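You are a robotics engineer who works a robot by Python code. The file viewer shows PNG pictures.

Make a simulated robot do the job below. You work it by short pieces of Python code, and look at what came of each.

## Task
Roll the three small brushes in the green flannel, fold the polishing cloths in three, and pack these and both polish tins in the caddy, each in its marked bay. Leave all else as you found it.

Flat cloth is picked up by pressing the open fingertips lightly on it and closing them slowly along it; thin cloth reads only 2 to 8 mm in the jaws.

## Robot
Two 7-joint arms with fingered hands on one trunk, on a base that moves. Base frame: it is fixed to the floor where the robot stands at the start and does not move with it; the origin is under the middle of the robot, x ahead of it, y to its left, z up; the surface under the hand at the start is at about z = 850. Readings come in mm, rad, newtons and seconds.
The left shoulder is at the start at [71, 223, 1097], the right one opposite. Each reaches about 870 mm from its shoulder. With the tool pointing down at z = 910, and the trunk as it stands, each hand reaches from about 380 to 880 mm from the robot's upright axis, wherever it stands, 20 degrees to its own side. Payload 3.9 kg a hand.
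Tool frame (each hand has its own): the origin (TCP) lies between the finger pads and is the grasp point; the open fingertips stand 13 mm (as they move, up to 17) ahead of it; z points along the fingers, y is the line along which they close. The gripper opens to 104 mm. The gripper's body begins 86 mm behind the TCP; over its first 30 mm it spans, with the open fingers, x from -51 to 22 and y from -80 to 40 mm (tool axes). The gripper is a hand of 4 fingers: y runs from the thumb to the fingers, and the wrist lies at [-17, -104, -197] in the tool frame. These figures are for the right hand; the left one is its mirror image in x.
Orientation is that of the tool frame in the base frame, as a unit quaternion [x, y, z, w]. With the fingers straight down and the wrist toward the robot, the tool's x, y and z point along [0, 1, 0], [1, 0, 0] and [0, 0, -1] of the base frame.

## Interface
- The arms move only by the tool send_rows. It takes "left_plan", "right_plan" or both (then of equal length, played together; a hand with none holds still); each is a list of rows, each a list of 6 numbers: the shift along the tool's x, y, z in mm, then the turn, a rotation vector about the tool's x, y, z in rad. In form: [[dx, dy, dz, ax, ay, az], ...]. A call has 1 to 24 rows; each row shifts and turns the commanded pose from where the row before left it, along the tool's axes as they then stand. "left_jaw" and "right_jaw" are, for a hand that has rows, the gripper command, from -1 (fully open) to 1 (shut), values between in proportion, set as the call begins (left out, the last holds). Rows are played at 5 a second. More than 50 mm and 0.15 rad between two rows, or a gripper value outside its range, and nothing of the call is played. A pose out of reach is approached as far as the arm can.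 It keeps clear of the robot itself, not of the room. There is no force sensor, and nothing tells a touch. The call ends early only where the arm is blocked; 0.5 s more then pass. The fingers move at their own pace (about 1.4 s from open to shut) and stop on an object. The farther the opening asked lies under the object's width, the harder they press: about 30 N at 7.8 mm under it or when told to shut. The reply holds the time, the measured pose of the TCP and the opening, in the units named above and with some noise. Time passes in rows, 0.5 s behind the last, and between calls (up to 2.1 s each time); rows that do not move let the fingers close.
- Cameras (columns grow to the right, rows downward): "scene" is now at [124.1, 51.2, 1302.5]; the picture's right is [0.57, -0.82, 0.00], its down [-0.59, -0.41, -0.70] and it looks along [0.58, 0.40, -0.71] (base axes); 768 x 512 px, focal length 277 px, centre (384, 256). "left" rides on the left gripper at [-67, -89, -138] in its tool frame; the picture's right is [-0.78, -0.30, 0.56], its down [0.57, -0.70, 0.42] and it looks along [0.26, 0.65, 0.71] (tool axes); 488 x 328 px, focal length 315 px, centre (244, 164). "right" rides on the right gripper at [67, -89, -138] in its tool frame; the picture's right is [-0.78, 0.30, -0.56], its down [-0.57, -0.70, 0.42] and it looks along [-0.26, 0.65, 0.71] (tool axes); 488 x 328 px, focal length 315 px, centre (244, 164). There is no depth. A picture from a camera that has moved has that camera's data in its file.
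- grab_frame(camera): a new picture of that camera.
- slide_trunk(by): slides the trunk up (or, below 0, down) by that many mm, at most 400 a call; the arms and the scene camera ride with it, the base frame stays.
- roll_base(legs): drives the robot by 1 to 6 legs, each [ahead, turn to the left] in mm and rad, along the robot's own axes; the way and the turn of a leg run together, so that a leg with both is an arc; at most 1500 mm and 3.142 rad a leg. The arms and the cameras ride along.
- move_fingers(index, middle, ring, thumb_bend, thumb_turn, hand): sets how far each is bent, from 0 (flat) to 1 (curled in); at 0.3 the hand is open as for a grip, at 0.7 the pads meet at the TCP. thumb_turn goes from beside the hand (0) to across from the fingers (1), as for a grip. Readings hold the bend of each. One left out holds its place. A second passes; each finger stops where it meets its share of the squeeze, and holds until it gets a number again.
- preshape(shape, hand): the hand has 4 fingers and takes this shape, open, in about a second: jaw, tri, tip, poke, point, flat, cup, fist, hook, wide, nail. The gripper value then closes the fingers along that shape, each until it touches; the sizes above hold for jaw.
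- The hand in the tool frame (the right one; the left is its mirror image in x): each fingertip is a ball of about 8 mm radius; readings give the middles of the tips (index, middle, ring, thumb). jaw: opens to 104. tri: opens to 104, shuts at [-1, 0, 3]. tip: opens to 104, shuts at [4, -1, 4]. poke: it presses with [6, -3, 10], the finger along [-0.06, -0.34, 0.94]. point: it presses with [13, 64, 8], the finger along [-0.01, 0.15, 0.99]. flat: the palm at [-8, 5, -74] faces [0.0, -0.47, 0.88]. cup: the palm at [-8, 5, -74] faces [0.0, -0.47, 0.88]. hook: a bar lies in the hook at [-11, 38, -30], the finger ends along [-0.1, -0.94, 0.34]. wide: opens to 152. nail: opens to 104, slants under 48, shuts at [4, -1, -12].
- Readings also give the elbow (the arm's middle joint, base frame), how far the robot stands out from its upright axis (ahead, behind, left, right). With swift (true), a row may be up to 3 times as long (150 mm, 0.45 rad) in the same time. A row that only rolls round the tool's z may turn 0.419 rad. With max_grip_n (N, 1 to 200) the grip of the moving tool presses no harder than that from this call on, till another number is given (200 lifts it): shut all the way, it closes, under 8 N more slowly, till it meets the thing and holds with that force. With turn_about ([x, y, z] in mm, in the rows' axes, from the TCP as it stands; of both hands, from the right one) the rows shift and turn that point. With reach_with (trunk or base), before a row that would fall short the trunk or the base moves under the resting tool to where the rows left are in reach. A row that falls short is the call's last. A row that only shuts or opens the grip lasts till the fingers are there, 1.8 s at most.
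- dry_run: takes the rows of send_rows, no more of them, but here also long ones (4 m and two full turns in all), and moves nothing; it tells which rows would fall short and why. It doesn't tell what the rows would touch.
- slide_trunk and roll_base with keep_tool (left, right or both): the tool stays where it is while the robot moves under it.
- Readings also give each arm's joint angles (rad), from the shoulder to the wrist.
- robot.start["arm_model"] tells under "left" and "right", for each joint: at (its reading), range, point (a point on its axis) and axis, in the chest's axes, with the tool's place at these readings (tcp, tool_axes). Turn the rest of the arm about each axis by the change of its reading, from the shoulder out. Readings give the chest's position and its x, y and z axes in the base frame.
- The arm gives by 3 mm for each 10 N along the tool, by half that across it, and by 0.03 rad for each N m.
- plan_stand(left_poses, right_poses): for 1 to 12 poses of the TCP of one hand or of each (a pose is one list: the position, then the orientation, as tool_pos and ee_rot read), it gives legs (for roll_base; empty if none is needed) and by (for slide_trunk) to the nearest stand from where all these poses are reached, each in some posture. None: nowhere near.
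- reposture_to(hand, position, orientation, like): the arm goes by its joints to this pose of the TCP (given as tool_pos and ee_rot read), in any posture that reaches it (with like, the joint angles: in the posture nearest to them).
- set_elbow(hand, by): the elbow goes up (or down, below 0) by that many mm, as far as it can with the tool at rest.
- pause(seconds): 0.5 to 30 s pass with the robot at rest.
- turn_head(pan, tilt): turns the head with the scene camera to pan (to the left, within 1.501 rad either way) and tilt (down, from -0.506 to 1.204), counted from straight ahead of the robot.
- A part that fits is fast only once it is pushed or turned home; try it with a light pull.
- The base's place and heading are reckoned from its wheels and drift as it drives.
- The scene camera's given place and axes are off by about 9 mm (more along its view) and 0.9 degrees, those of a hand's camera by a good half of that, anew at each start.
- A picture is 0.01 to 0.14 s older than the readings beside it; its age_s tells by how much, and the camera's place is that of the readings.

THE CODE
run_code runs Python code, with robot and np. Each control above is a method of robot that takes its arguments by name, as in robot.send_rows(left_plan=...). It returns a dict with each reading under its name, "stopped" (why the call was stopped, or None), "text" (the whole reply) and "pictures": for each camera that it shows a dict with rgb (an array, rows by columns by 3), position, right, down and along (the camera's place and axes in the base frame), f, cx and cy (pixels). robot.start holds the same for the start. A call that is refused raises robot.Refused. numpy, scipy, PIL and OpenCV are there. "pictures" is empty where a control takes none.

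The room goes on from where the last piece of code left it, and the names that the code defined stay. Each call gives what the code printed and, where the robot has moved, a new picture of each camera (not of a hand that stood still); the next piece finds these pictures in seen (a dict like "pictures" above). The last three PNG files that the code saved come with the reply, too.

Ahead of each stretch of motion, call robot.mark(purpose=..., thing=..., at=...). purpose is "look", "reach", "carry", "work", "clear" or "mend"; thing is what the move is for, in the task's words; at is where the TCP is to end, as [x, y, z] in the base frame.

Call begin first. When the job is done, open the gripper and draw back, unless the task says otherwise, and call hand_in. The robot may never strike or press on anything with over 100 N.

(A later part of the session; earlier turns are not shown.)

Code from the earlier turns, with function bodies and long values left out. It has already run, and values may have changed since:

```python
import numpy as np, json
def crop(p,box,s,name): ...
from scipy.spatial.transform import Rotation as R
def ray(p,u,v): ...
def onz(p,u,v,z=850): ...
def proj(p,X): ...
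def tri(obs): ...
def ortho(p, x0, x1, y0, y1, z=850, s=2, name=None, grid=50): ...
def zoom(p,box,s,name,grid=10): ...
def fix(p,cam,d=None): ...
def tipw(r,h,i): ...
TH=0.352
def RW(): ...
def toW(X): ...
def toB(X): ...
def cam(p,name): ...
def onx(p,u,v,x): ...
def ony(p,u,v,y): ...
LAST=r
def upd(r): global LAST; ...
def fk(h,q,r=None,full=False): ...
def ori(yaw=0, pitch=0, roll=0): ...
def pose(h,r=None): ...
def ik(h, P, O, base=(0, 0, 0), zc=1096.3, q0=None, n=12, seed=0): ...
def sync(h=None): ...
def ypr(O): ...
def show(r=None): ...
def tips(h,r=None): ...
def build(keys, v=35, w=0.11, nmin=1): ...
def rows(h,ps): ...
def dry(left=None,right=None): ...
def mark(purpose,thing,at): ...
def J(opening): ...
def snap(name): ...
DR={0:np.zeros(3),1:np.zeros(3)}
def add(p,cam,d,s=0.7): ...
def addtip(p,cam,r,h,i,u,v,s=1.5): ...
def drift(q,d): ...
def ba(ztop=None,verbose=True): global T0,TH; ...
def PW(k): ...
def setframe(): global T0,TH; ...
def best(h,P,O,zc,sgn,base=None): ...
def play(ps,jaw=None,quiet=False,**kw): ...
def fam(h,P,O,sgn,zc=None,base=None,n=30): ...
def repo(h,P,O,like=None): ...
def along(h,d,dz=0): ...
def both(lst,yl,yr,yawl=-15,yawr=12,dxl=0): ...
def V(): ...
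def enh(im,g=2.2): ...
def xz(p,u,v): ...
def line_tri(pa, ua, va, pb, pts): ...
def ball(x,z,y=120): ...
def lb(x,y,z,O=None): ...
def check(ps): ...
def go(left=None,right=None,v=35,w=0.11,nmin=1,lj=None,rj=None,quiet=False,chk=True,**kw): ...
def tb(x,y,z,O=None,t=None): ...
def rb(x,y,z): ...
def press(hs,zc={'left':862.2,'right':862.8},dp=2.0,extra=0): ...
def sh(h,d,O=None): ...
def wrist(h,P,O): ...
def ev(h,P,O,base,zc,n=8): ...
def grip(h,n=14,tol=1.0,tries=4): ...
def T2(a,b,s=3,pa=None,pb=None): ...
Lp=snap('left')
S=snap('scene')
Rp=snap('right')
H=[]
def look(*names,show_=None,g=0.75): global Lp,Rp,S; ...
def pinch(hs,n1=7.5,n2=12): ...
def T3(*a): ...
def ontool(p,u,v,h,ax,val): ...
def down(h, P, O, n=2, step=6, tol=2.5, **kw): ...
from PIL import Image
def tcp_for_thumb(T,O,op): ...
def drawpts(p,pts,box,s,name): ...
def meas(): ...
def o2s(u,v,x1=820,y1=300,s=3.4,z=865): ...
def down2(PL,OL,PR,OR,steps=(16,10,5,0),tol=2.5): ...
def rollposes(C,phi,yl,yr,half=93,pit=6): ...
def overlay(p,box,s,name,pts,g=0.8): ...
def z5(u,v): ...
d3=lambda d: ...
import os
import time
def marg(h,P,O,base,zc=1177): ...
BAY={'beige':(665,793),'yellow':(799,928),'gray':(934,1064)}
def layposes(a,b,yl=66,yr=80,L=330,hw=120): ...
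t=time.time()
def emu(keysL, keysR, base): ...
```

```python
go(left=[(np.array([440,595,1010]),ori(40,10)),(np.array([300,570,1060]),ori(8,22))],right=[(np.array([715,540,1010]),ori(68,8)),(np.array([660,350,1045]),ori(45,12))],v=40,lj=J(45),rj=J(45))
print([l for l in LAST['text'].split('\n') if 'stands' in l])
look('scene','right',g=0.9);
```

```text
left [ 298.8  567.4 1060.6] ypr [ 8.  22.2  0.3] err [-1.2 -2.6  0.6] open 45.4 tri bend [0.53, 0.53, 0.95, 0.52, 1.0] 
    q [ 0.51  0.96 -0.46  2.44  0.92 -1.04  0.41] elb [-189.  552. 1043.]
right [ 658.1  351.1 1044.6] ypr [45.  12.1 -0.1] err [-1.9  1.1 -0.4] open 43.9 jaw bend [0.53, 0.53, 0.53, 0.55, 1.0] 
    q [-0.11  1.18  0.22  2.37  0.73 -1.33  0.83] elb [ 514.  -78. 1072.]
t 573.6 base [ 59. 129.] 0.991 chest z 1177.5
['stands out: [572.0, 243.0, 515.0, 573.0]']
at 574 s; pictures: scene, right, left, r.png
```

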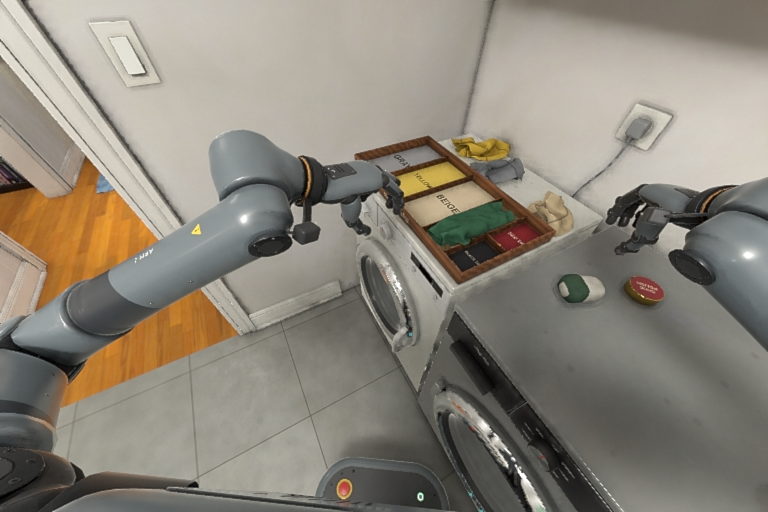

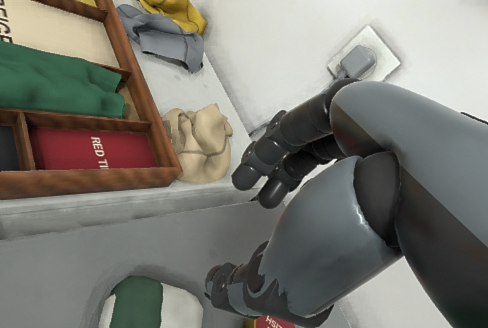

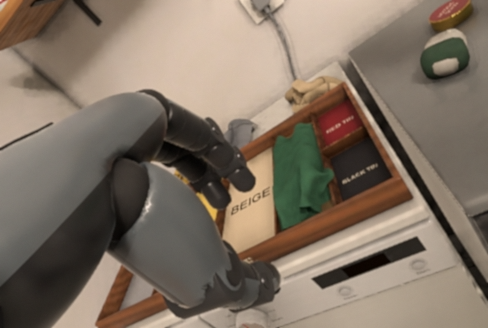

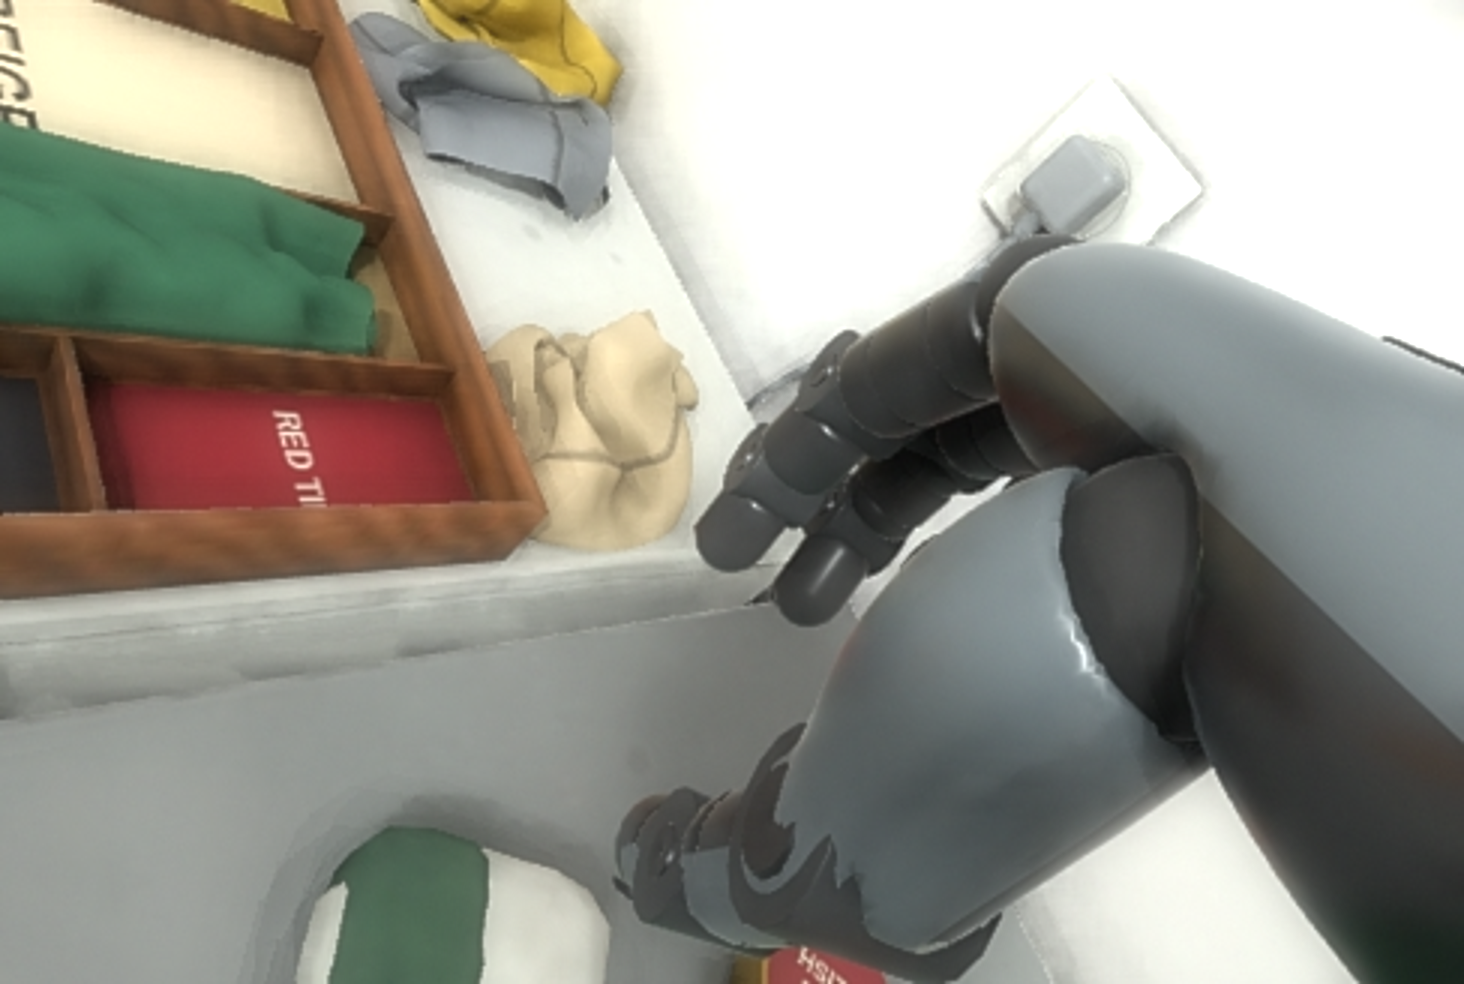

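```python
SB=[S,Rp]
print([onz(S,u,v,0).round().tolist() for u,v in ((0,512),(0,440),(90,400),(240,335))])
mark('look','floor to the left of the robot',(658,351,1045))
r=upd(robot.turn_head(pan=1.35,tilt=0.75))
look('scene')
Image.fromarray(ortho(S,-1200,500,-600,1300,z=0,s=0.5,grid=200)).save('o.png')
```

```text
[[-1090.0, 868.0, 0.0], [-1156.0, 1153.0, 0.0], [-854.0, 1159.0, 0.0], [-210.0, 1163.0, 0.0]]
at 575 s; pictures: scene, o.png
```

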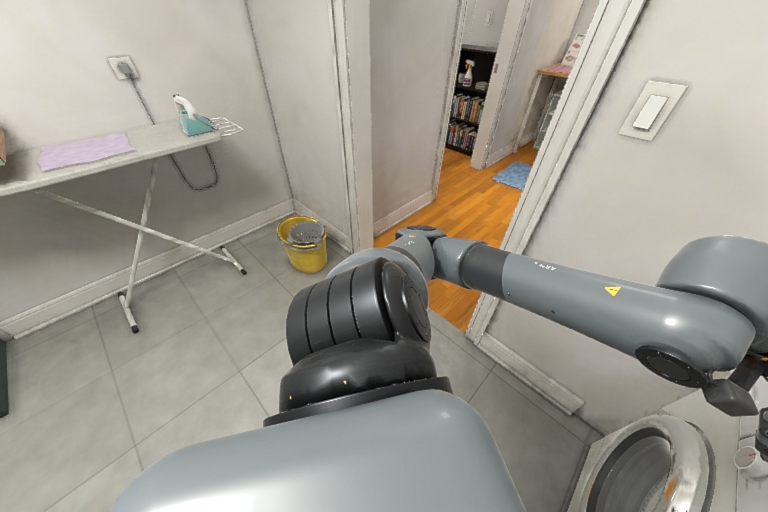

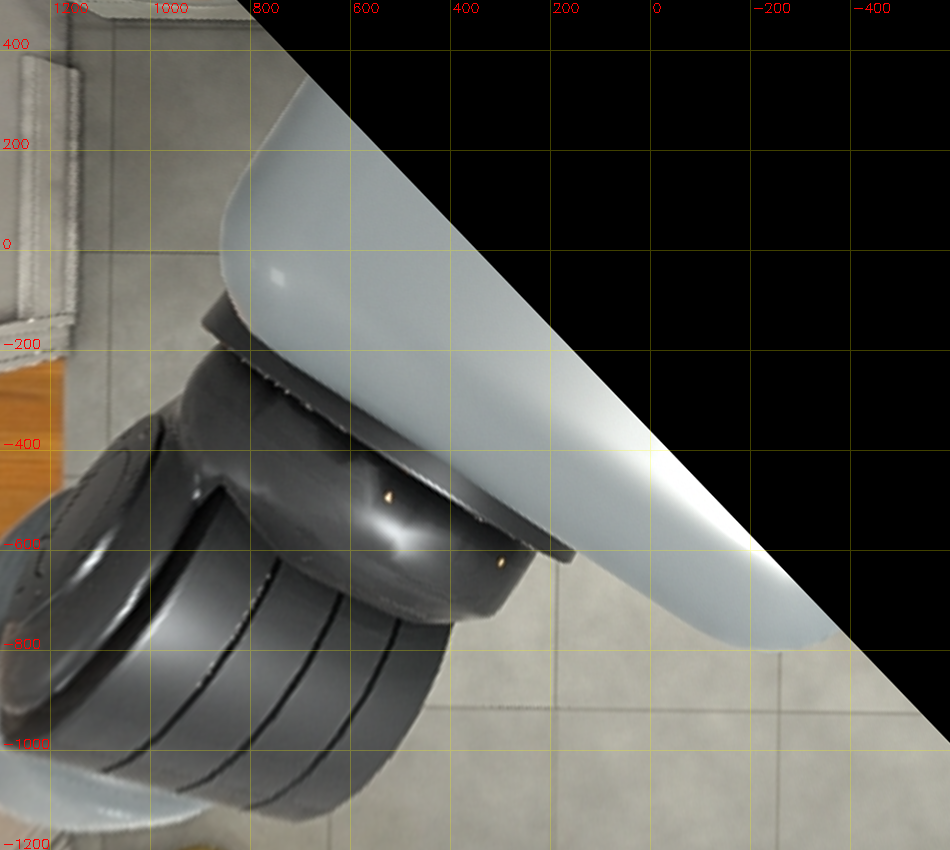

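```python
mark('reach','gray polishing cloth',(850,790,900))
r=upd(robot.turn_head(pan=-0.38,tilt=0.62))
r=upd(robot.roll_base(legs=[[0,0.628],[376,0],[0,-0.619]]))
print(r['stopped'])
for h in ('left','right'): sync(h)
show()
look('scene','left','right',g=0.9)
Image.fromarray(enh(np.array(Image.fromarray(S['rgb']).resize((1536,1024),Image.BICUBIC)),0.85)).save('s.png')
```

```text
None
left [ 271.6  943.2 1060.2] ypr [ 8.5 22.2  0.1] err [0. 0. 0.] open 45.4 tri bend [0.53, 0.53, 0.95, 0.52, 1.0] 
    q [ 0.51  0.96 -0.46  2.44  0.92 -1.04  0.41] elb [-214.  921. 1044.]
right [ 631.8  727.  1045.8] ypr [45.5 12.1 -0.2] err [0. 0. 0.] open 43.9 jaw bend [0.53, 0.53, 0.53, 0.55, 1.0] 
    q [-0.11  1.18  0.22  2.37  0.73 -1.33  0.83] elb [ 491.  296. 1073.]
t 583.5 base [ 35. 503.] 0.999 chest z 1178.5
at 584 s; pictures: scene, right, left, l.png, r.png, s.png
```

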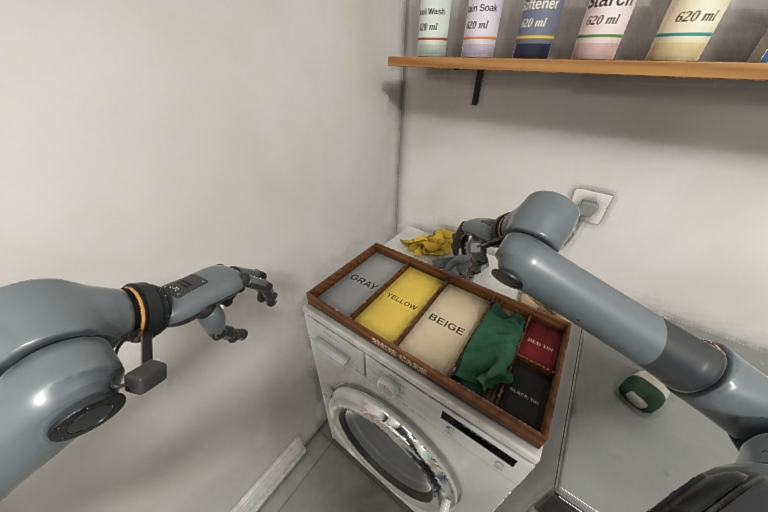

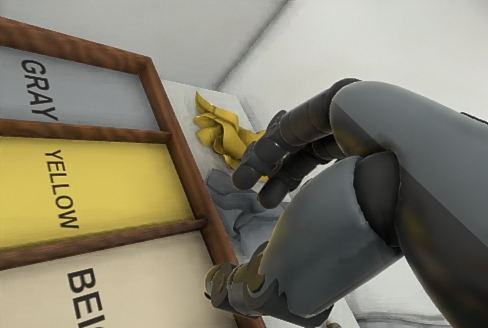

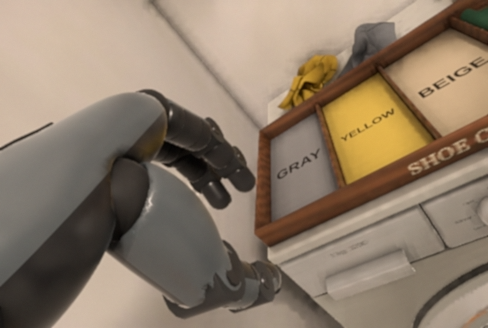

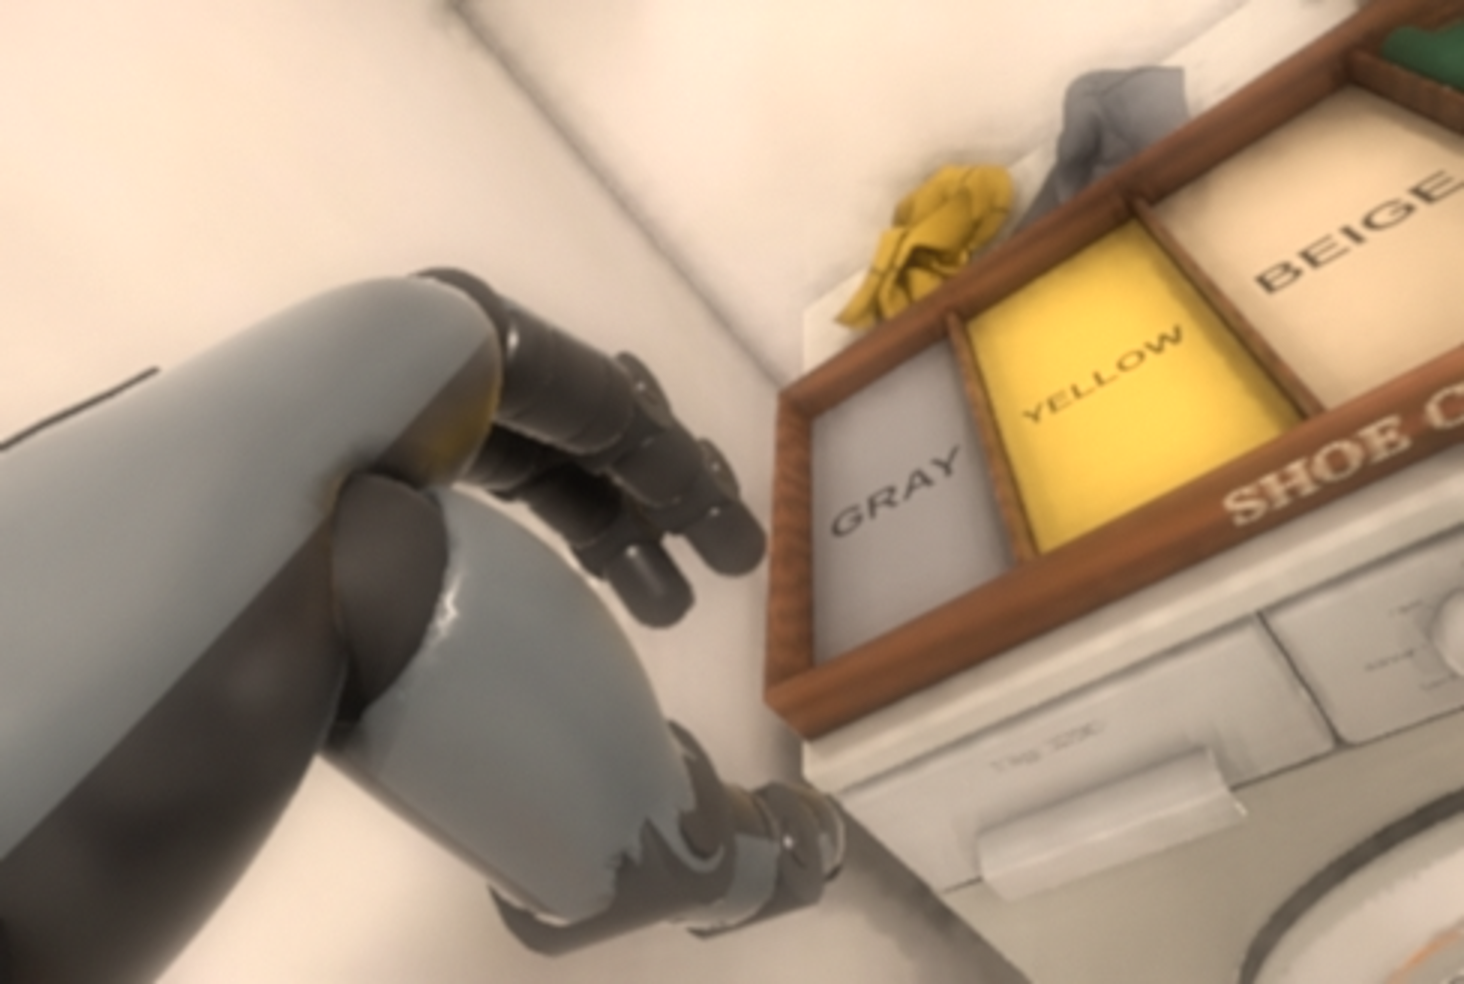

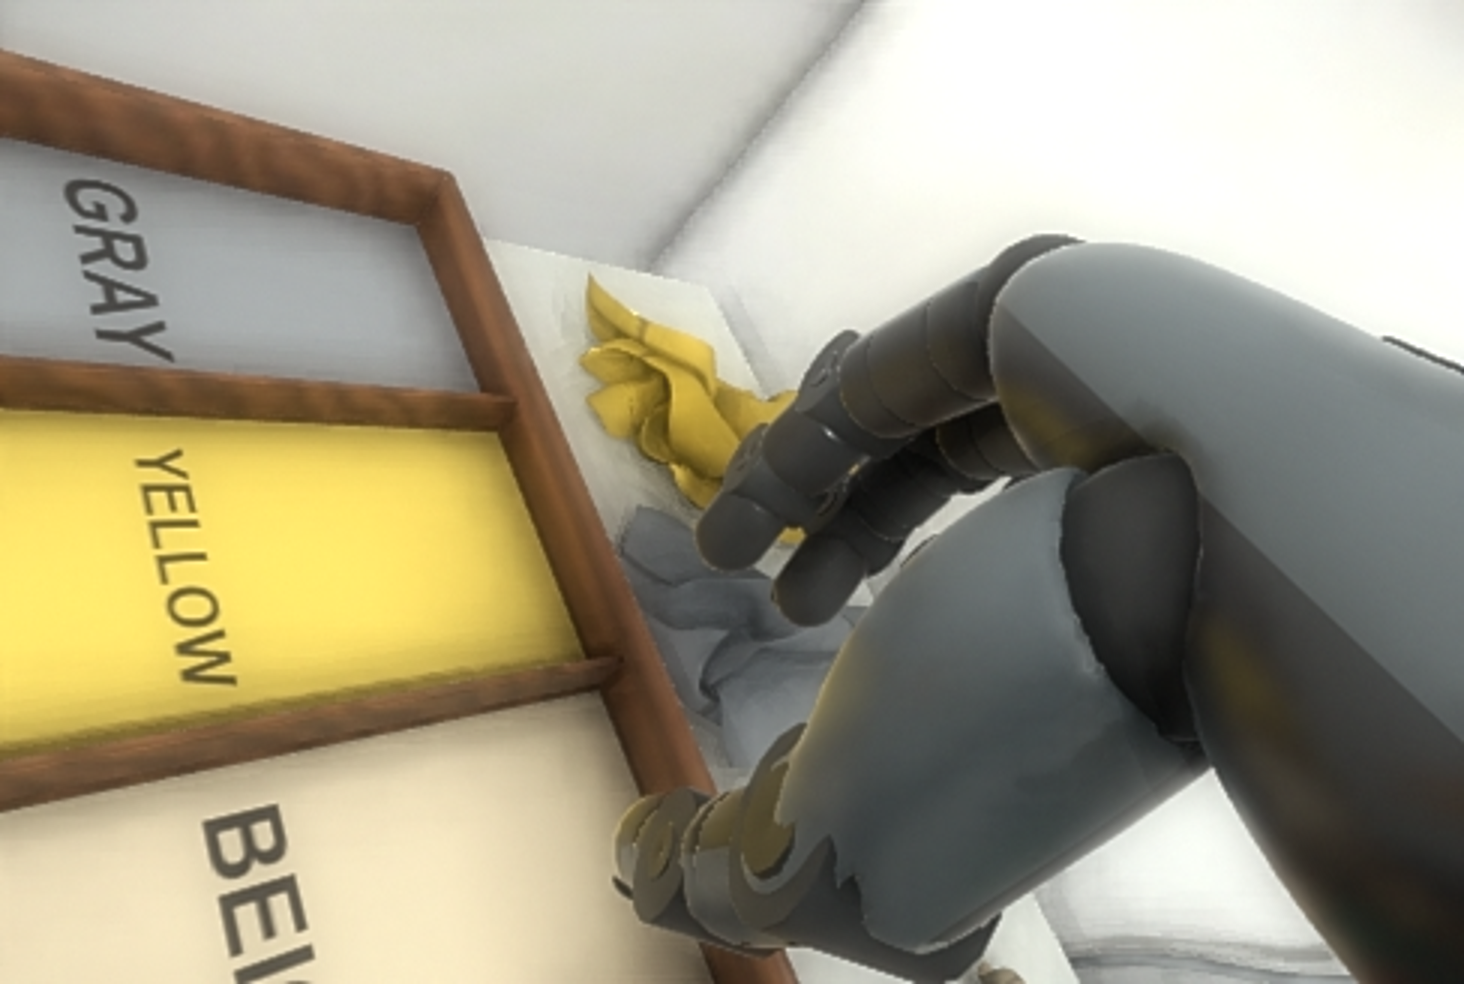

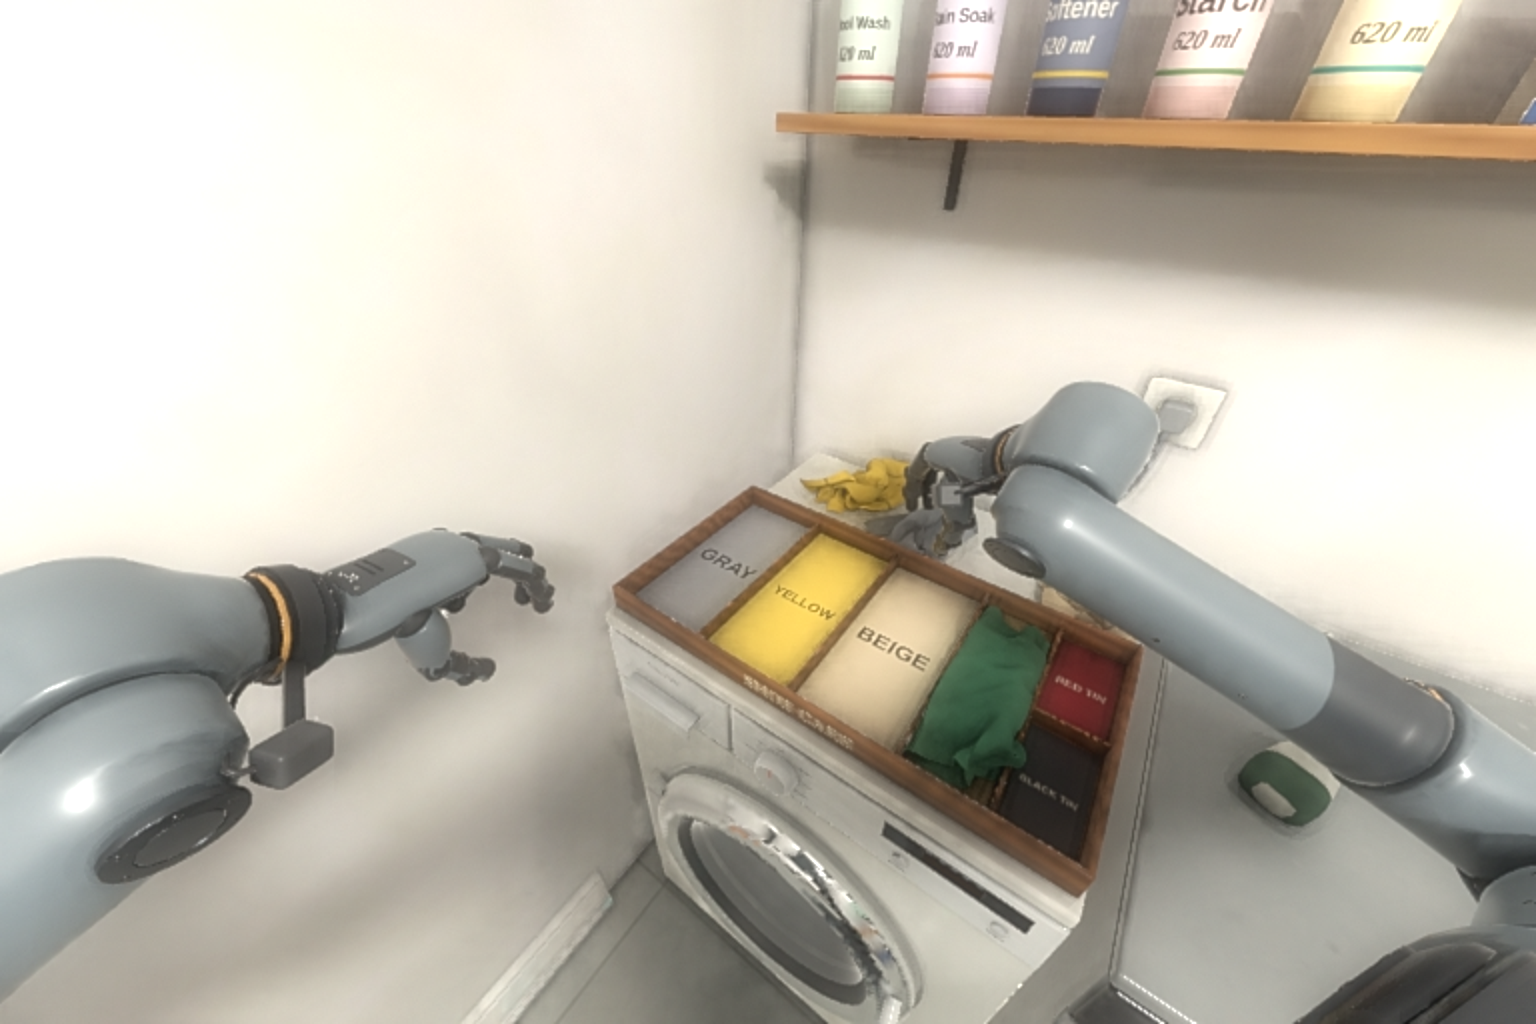

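```python
overlay(S,(295,215,585,460),5,'z.png',{k:PW(k) for k in ('cBLt','cBRt','cFRb','yeBL','beBL','d3T','d4T','yc','redBL','blkBL','grBL','divT')},g=0.9)
```

```text
at 584 s; pictures: z.png
```

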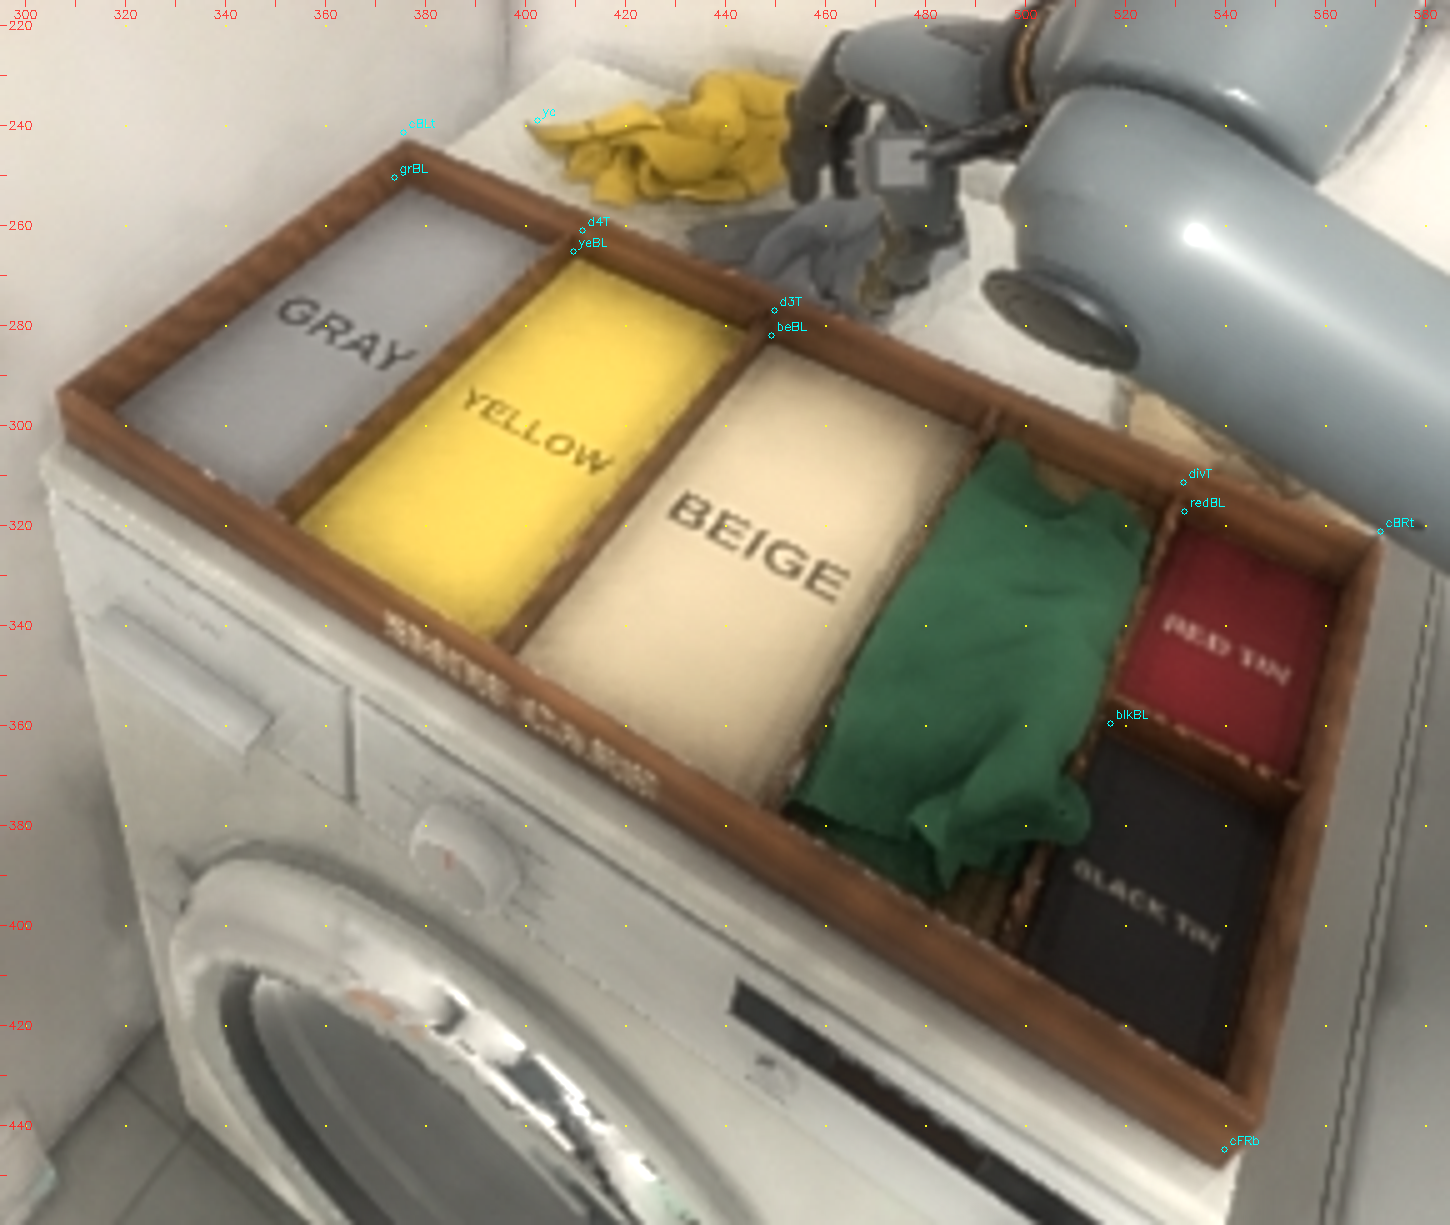

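```python
STAND=3; DR[3]=DR[2].copy()
z5=lambda u,v:(295+u/5,215+v/5)
add(S['raw'],'scene',{k:z5(*v) for k,v in {'cBLt':(406,139),'cBRt':(1383,540),'cFRb':(1222,1168),'cFLt':(57,393),'yeBL':(577,259),'beBL':(772,346),'yc':(527,128),'redBL':(1183,523),'grBL':(402,188),'dBL':(577,58)}.items()})
add(Rp['raw'],'right',d3({'cBLt':(453,172),'grBL':(417,226),'yeBL':(498,433),'beBL':(601,692),'d4T':(516,400),'d3T':(623,661),'yc':(590,273),'dBL':(708,285)}))
add(Lp['raw'],'left',d3({'cBLt':(779,390),'grBL':(812,417),'cFLt':(766,696),'d4T':(951,313),'d3T':(1131,198),'yc':(835,320),'dBL':(804,309),'yeBL':(971,322)}))
ba(ztop=850.4,verbose=False); setframe()
print({k:PW(k).round().tolist() for k in ('beBL','yeBL','d3T','d4T','yc','cBLt','cFLt','grBL','dBL','redBL','cBRt','cFRb')})
show()
old=len(H); look('scene','left','right'); os.remove('l.png'); os.remove('r.png')
def crop(p,X,r,s,g=0.9,grid=10):
    u,v=proj(p,np.array(X,float)); u=int(u);v=int(v)
    return enh(zoom(p,(u-r,v-r,u+r,v+r),s,None,grid=grid),g)
cand=[p for p in H[-40:] if p['cam']!='scene' and 20<proj(p,np.array([870,790,880.]))[0]<470 and 5<proj(p,np.array([870,790,880.]))[1]<320]
for p in cand: print(H.index(p) if False else [i for i,q in enumerate(H) if q is p],p['cam'],p['position'].round(),proj(p,np.array([870,790,880.])).round())
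```

```text
res right 1 [768.01304001 217.67060305 929.4       ] [-2.5 -0.8]
res right 2 yeBL [-0.9 -1.5]
res left 2 beBL [1.4 0.7]
res left 3 d3T [ 0.1 -1.9]
scene [-4.  -0.2 -2.2] [-0.14  0.77 -0.5 ]
left [-2.2 -1.7 -7.9] [-0.06 -0.04 -0.47]
right [ 0.2 -3.2  2.6] [-0.62  0.16  0.16]
ztop 850.8092689816061 drift [ 8.9066  0.4575 -0.0224]
{'beBL': [763.0, 792.0, 861.0], 'yeBL': [767.0, 927.0, 859.0], 'd3T': [769.0, 799.0, 875.0], 'd4T': [770.0, 934.0, 874.0], 'yc': [850.0, 1021.0, 885.0], 'cBLt': [777.0, 1070.0, 892.0], 'cFLt': [468.0, 1069.0, 893.0], 'grBL': [768.0, 1061.0, 860.0], 'dBL': [1006.0, 1074.0, 850.0], 'redBL': [762.0, 562.0, 860.0], 'cBRt': [772.0, 483.0, 889.0], 'cFRb': [464.0, 486.0, 854.0]}
left [ 276.4  941.9 1060.2] ypr [ 8.7 22.2  0.1] err [0. 0. 0.] open 45.4 tri bend [0.53, 0.53, 0.95, 0.52, 1.0] 
    q [ 0.51  0.96 -0.46  2.44  0.92 -1.04  0.41] elb [-210.  918. 1044.]
right [ 637.4  726.9 1045.8] ypr [45.7 12.1 -0.2] err [ 0. -0.  0.] open 43.9 jaw bend [0.53, 0.53, 0.53, 0.55, 1.0] 
    q [-0.11  1.18  0.22  2.37  0.73 -1.33  0.83] elb [ 498.  295. 1073.]
t 583.5 base [ 41. 501.] 1.003 chest z 1178.5
[211] left [ 548.  126. 1153.] [ 57. 252.]
[214] left [ 488.  541. 1155.] [325.  44.]
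[215] right [ 576.  528. 1147.] [251. 135.]
[217] left [ 499.  537. 1153.] [316.  51.]
[218] right [ 585.  519. 1147.] [242. 126.]
[221] right [ 633.  536. 1082.] [321. 210.]
[223] right [ 633.  535. 1082.] [321. 210.]
[225] right [ 634.  529. 1048.] [353. 184.]
[227] right [ 635.  516. 1025.] [386. 149.]
[230] right [ 637.  515. 1020.] [389. 145.]
[233] right [ 645.  523. 1098.] [319. 155.]
[235] right [ 531.  319. 1159.] [164.  31.]
[238] left [ 143.  854. 1160.] [366.  44.]
[239] right [ 505.  697. 1162.] [266. 213.]
[241] left [ 148.  852. 1160.] [367.  45.]
[242] right [ 510.  696. 1162.] [264. 214.]
at 584 s; pictures: none, as the robot has not moved
```

```python
X=(870,790,880)
rowsI=[np.hstack([crop(H[217],X,62,7),crop(H[218],X,62,7)]),np.hstack([crop(H[235],X,62,7),crop(H[242],X,62,7,g=0.6)])]
Image.fromarray(rowsI[0]).save('a.png'); Image.fromarray(rowsI[1]).save('b.png')
p=[q for q in H[-12:] if q['cam']=='scene'][0]
Image.fromarray(np.hstack([crop(H[241],X,62,7),crop(p,X,31,14)])).save('c.png')
```

```text
at 584 s; pictures: a.png, b.png, c.png
```

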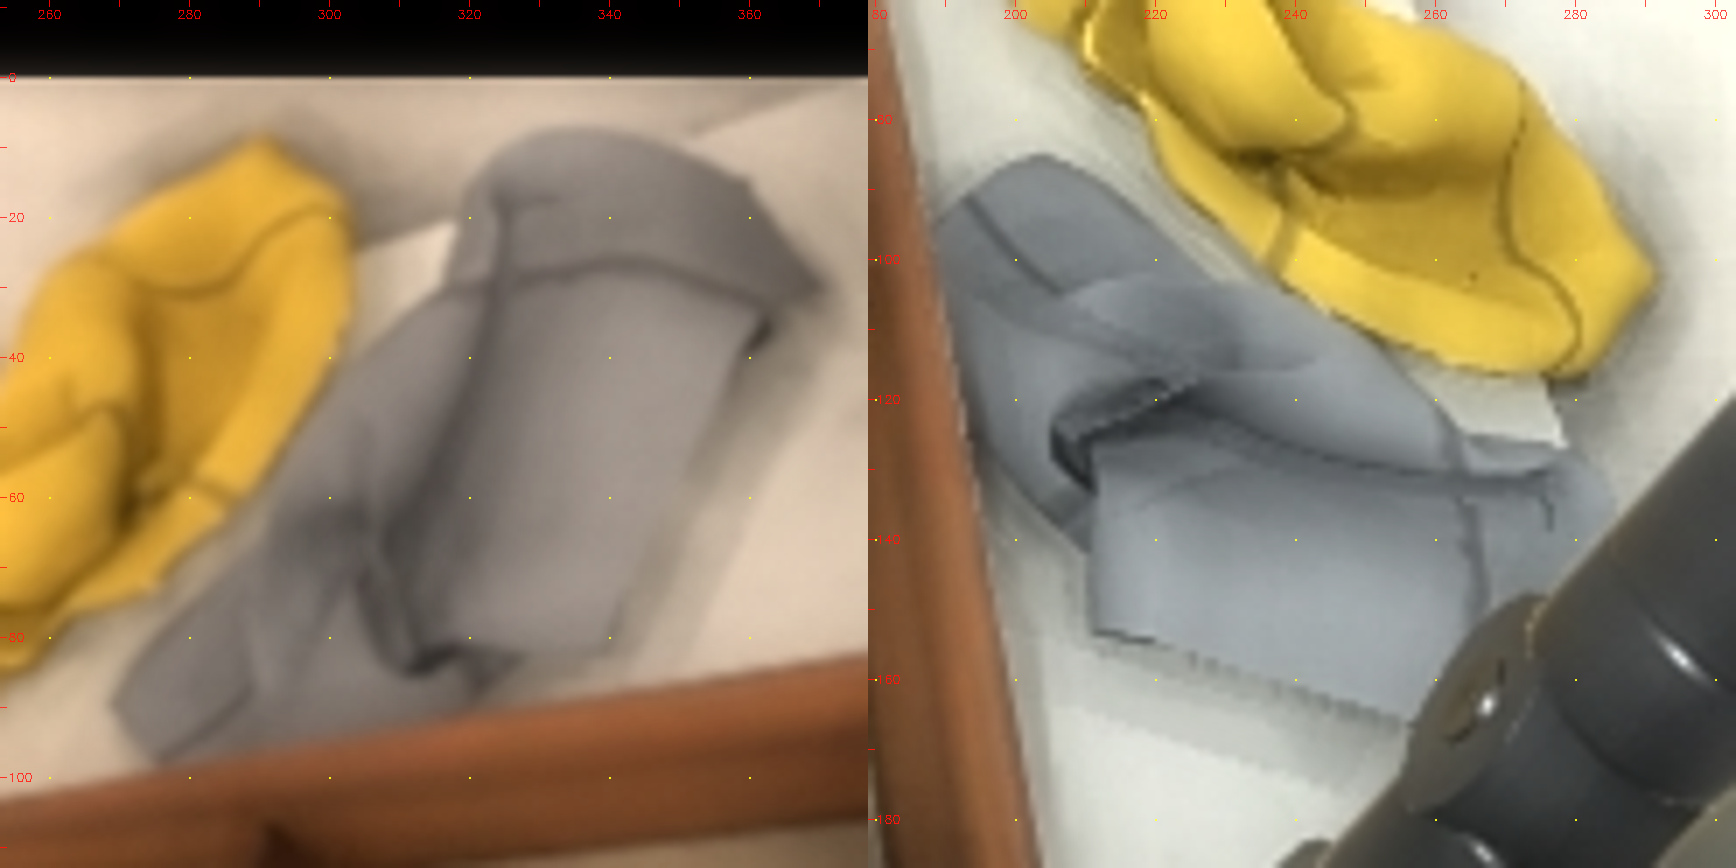

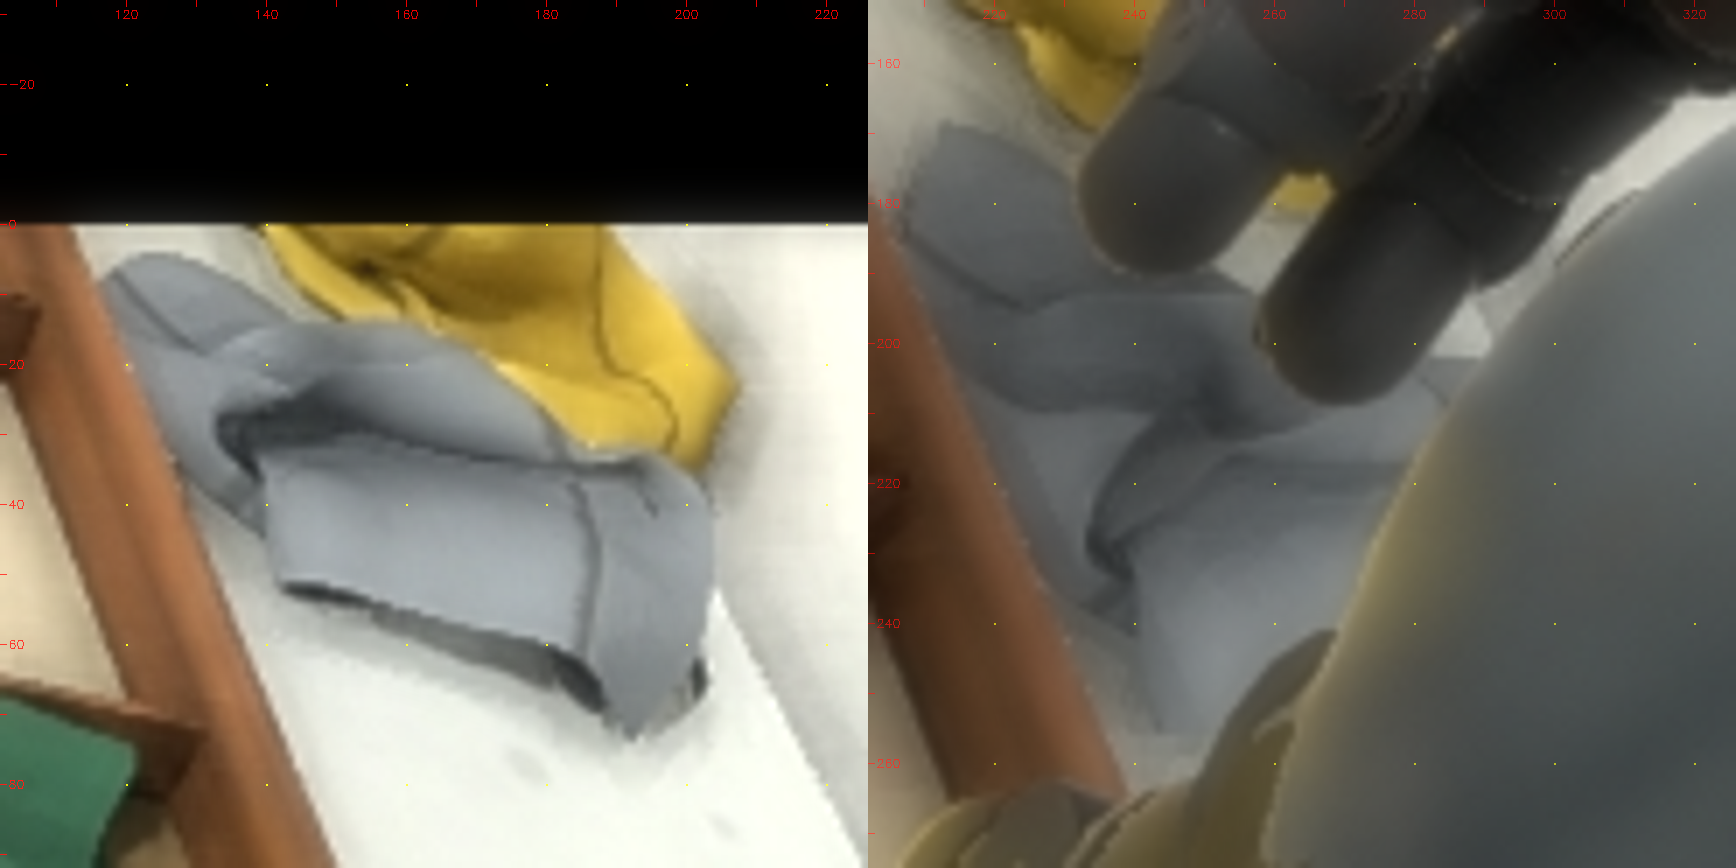

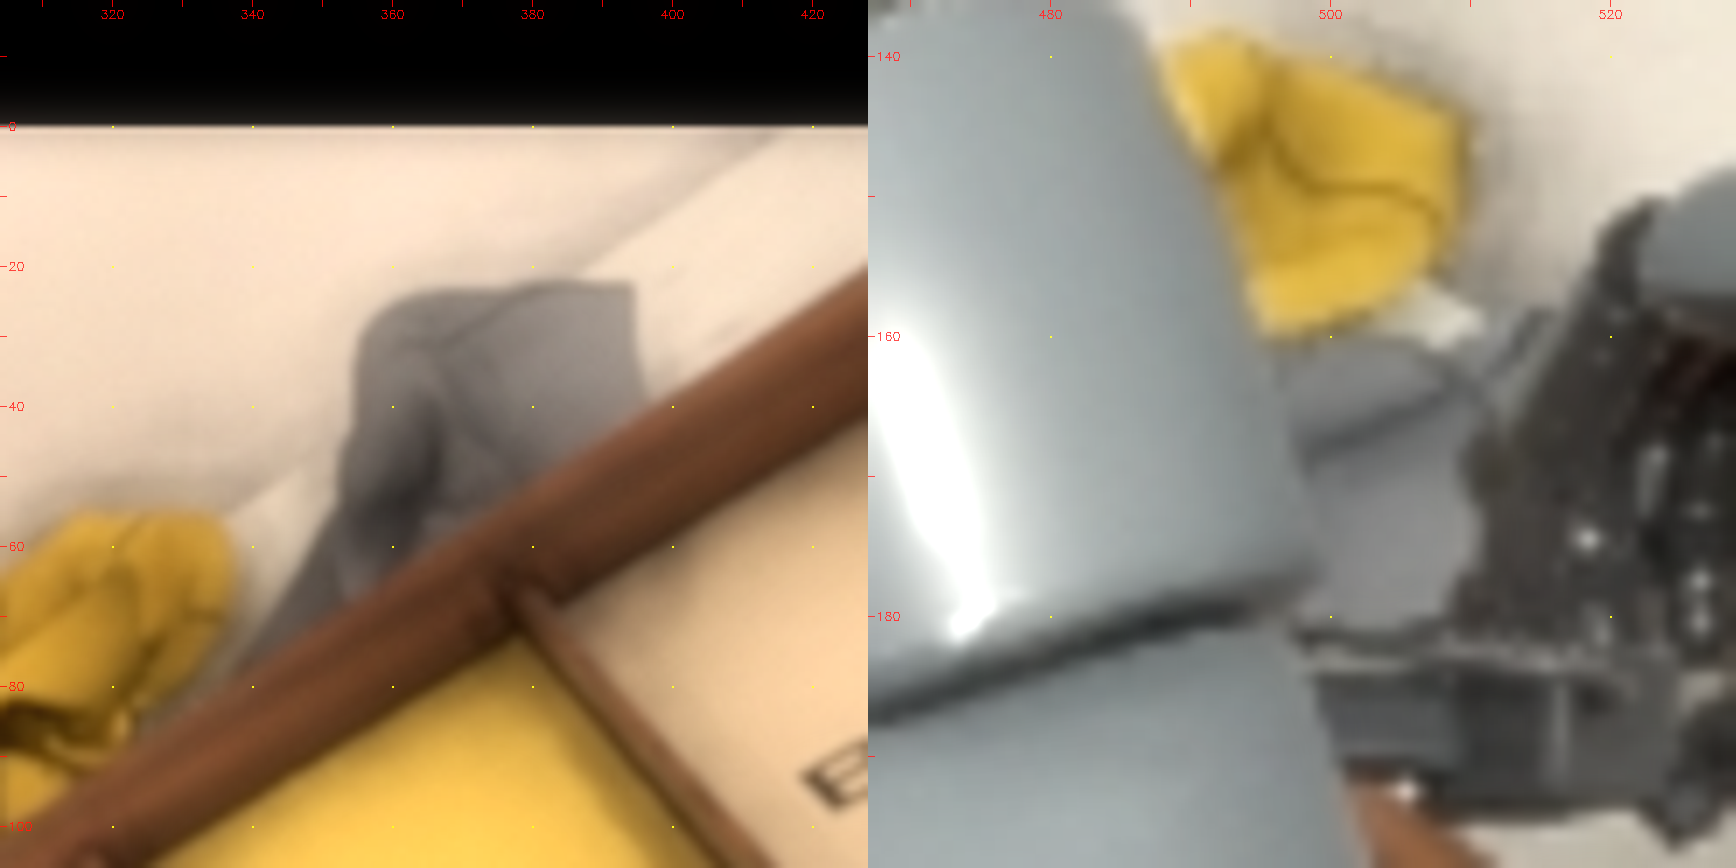

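```python
def refresh(i):
    # re-apply the present calibration to an old picture
    return H[i]
def T(*obs):
    P,e=tri([(H[i],u,v) for i,u,v in obs]); print(P.round(1),np.round(e,1).tolist()); return P
gc=T((218,211.3,153.2),(217,339.8,82.2),(235,142.2,51.5),(242,244,256))
g2=T((218,211.3,128),(217,318,81.5),(235,139,32.5),(242,239.5,231))
g3=T((217,363,32.5),(235,184,62.5))
g4=T((217,325,29),(235,184.5,37),(218,263.5,134))
g5=T((217,370.5,30),(235,192,73.5))
print(np.linalg.norm(g3-gc))
for i in (218,235,217): print(onz(H[i],*{218:(211.3,153.2),235:(142.2,51.5),217:(339.8,82.2)}[i],gc[2]).round())
ims=[ortho(H[i],760,1020,680,920,z=872,s=2.6,grid=20) for i in (218,235,217)]
Image.fromarray(enh(np.hstack(ims),0.9)).save('o.png')
```

```text
[822.1 747.6 854.2] [[-0.3, 0.1], [0.9, -0.8], [-0.2, -0.3], [-0.5, -0.4]]
[819.6 778.1 868.1] [[-0.5, 1.7], [-0.9, -1.5], [-0.5, -0.3], [-0.5, -0.2]]
[890.3 722.8 872.6] [[0.3, 0.9], [0.6, -0.4]]
[907.2 780.3 886.4] [[0.8, 0.7], [-0.1, -0.0], [0.6, -0.9]]
[926.3 727.9 848.4] [[0.1, 0.4], [0.3, -0.2]]
74.91769597712981
[823. 748. 854.]
[822. 747. 854.]
[821. 749. 854.]
at 584 s; pictures: o.png
```

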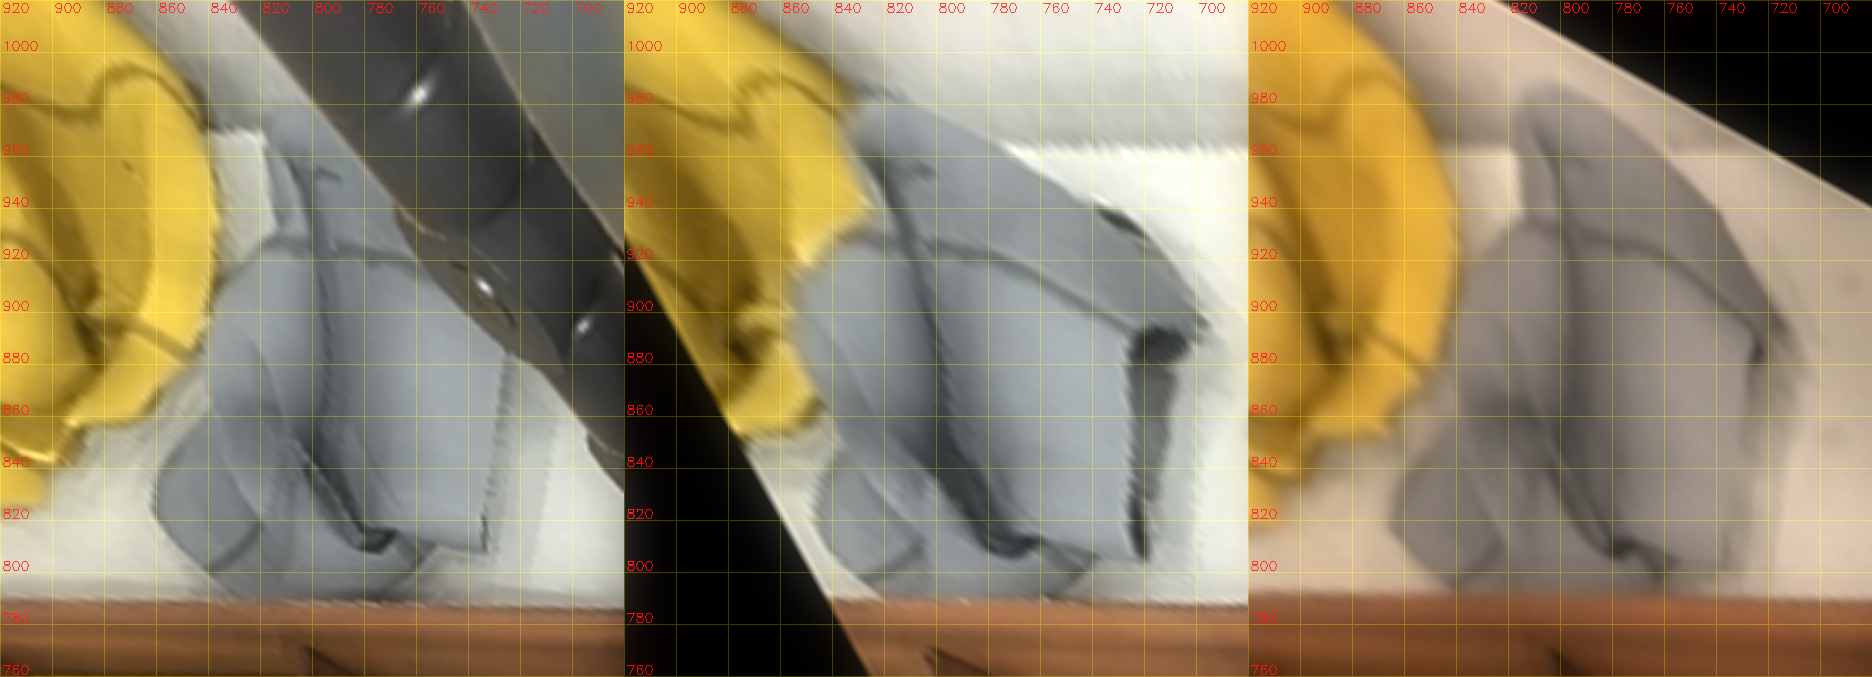

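```python
BASE=(41,501,1.003); ZC=1178
upd(robot.preshape(shape='tri',hand='right'))
go(right=[(np.array([740,700,990]),ori(52,14)),(np.array([825,700,915]),ori(60,18))],v=30,rj=J(36))
look('scene','right',g=0.8)
print(proj(Rp,gc)*3)
```

```text
left [ 276.4  941.7 1060.3] ypr [ 8.7 22.2  0.1] err [ 0.  -0.2  0.1] open 45.4 tri bend [0.53, 0.53, 0.95, 0.52, 1.0] 
    q [ 0.51  0.96 -0.46  2.44  0.92 -1.04  0.41] elb [-210.  918. 1044.]
right [825.1 702.2 913.5] ypr [60.  18.2 -0. ] err [ 0.1  2.2 -1.5] open 36.7 tri bend [0.56, 0.57, 0.95, 0.55, 1.0] 
    q [-0.02  1.08  0.14  1.63  1.16 -0.74 -0.1 ] elb [ 497.  320. 1045.]
t 586.8 base [ 41. 501.] 1.003 chest z 1178.5
[513.66718237 645.98149068]
at 587 s; pictures: scene, right, r.png
```

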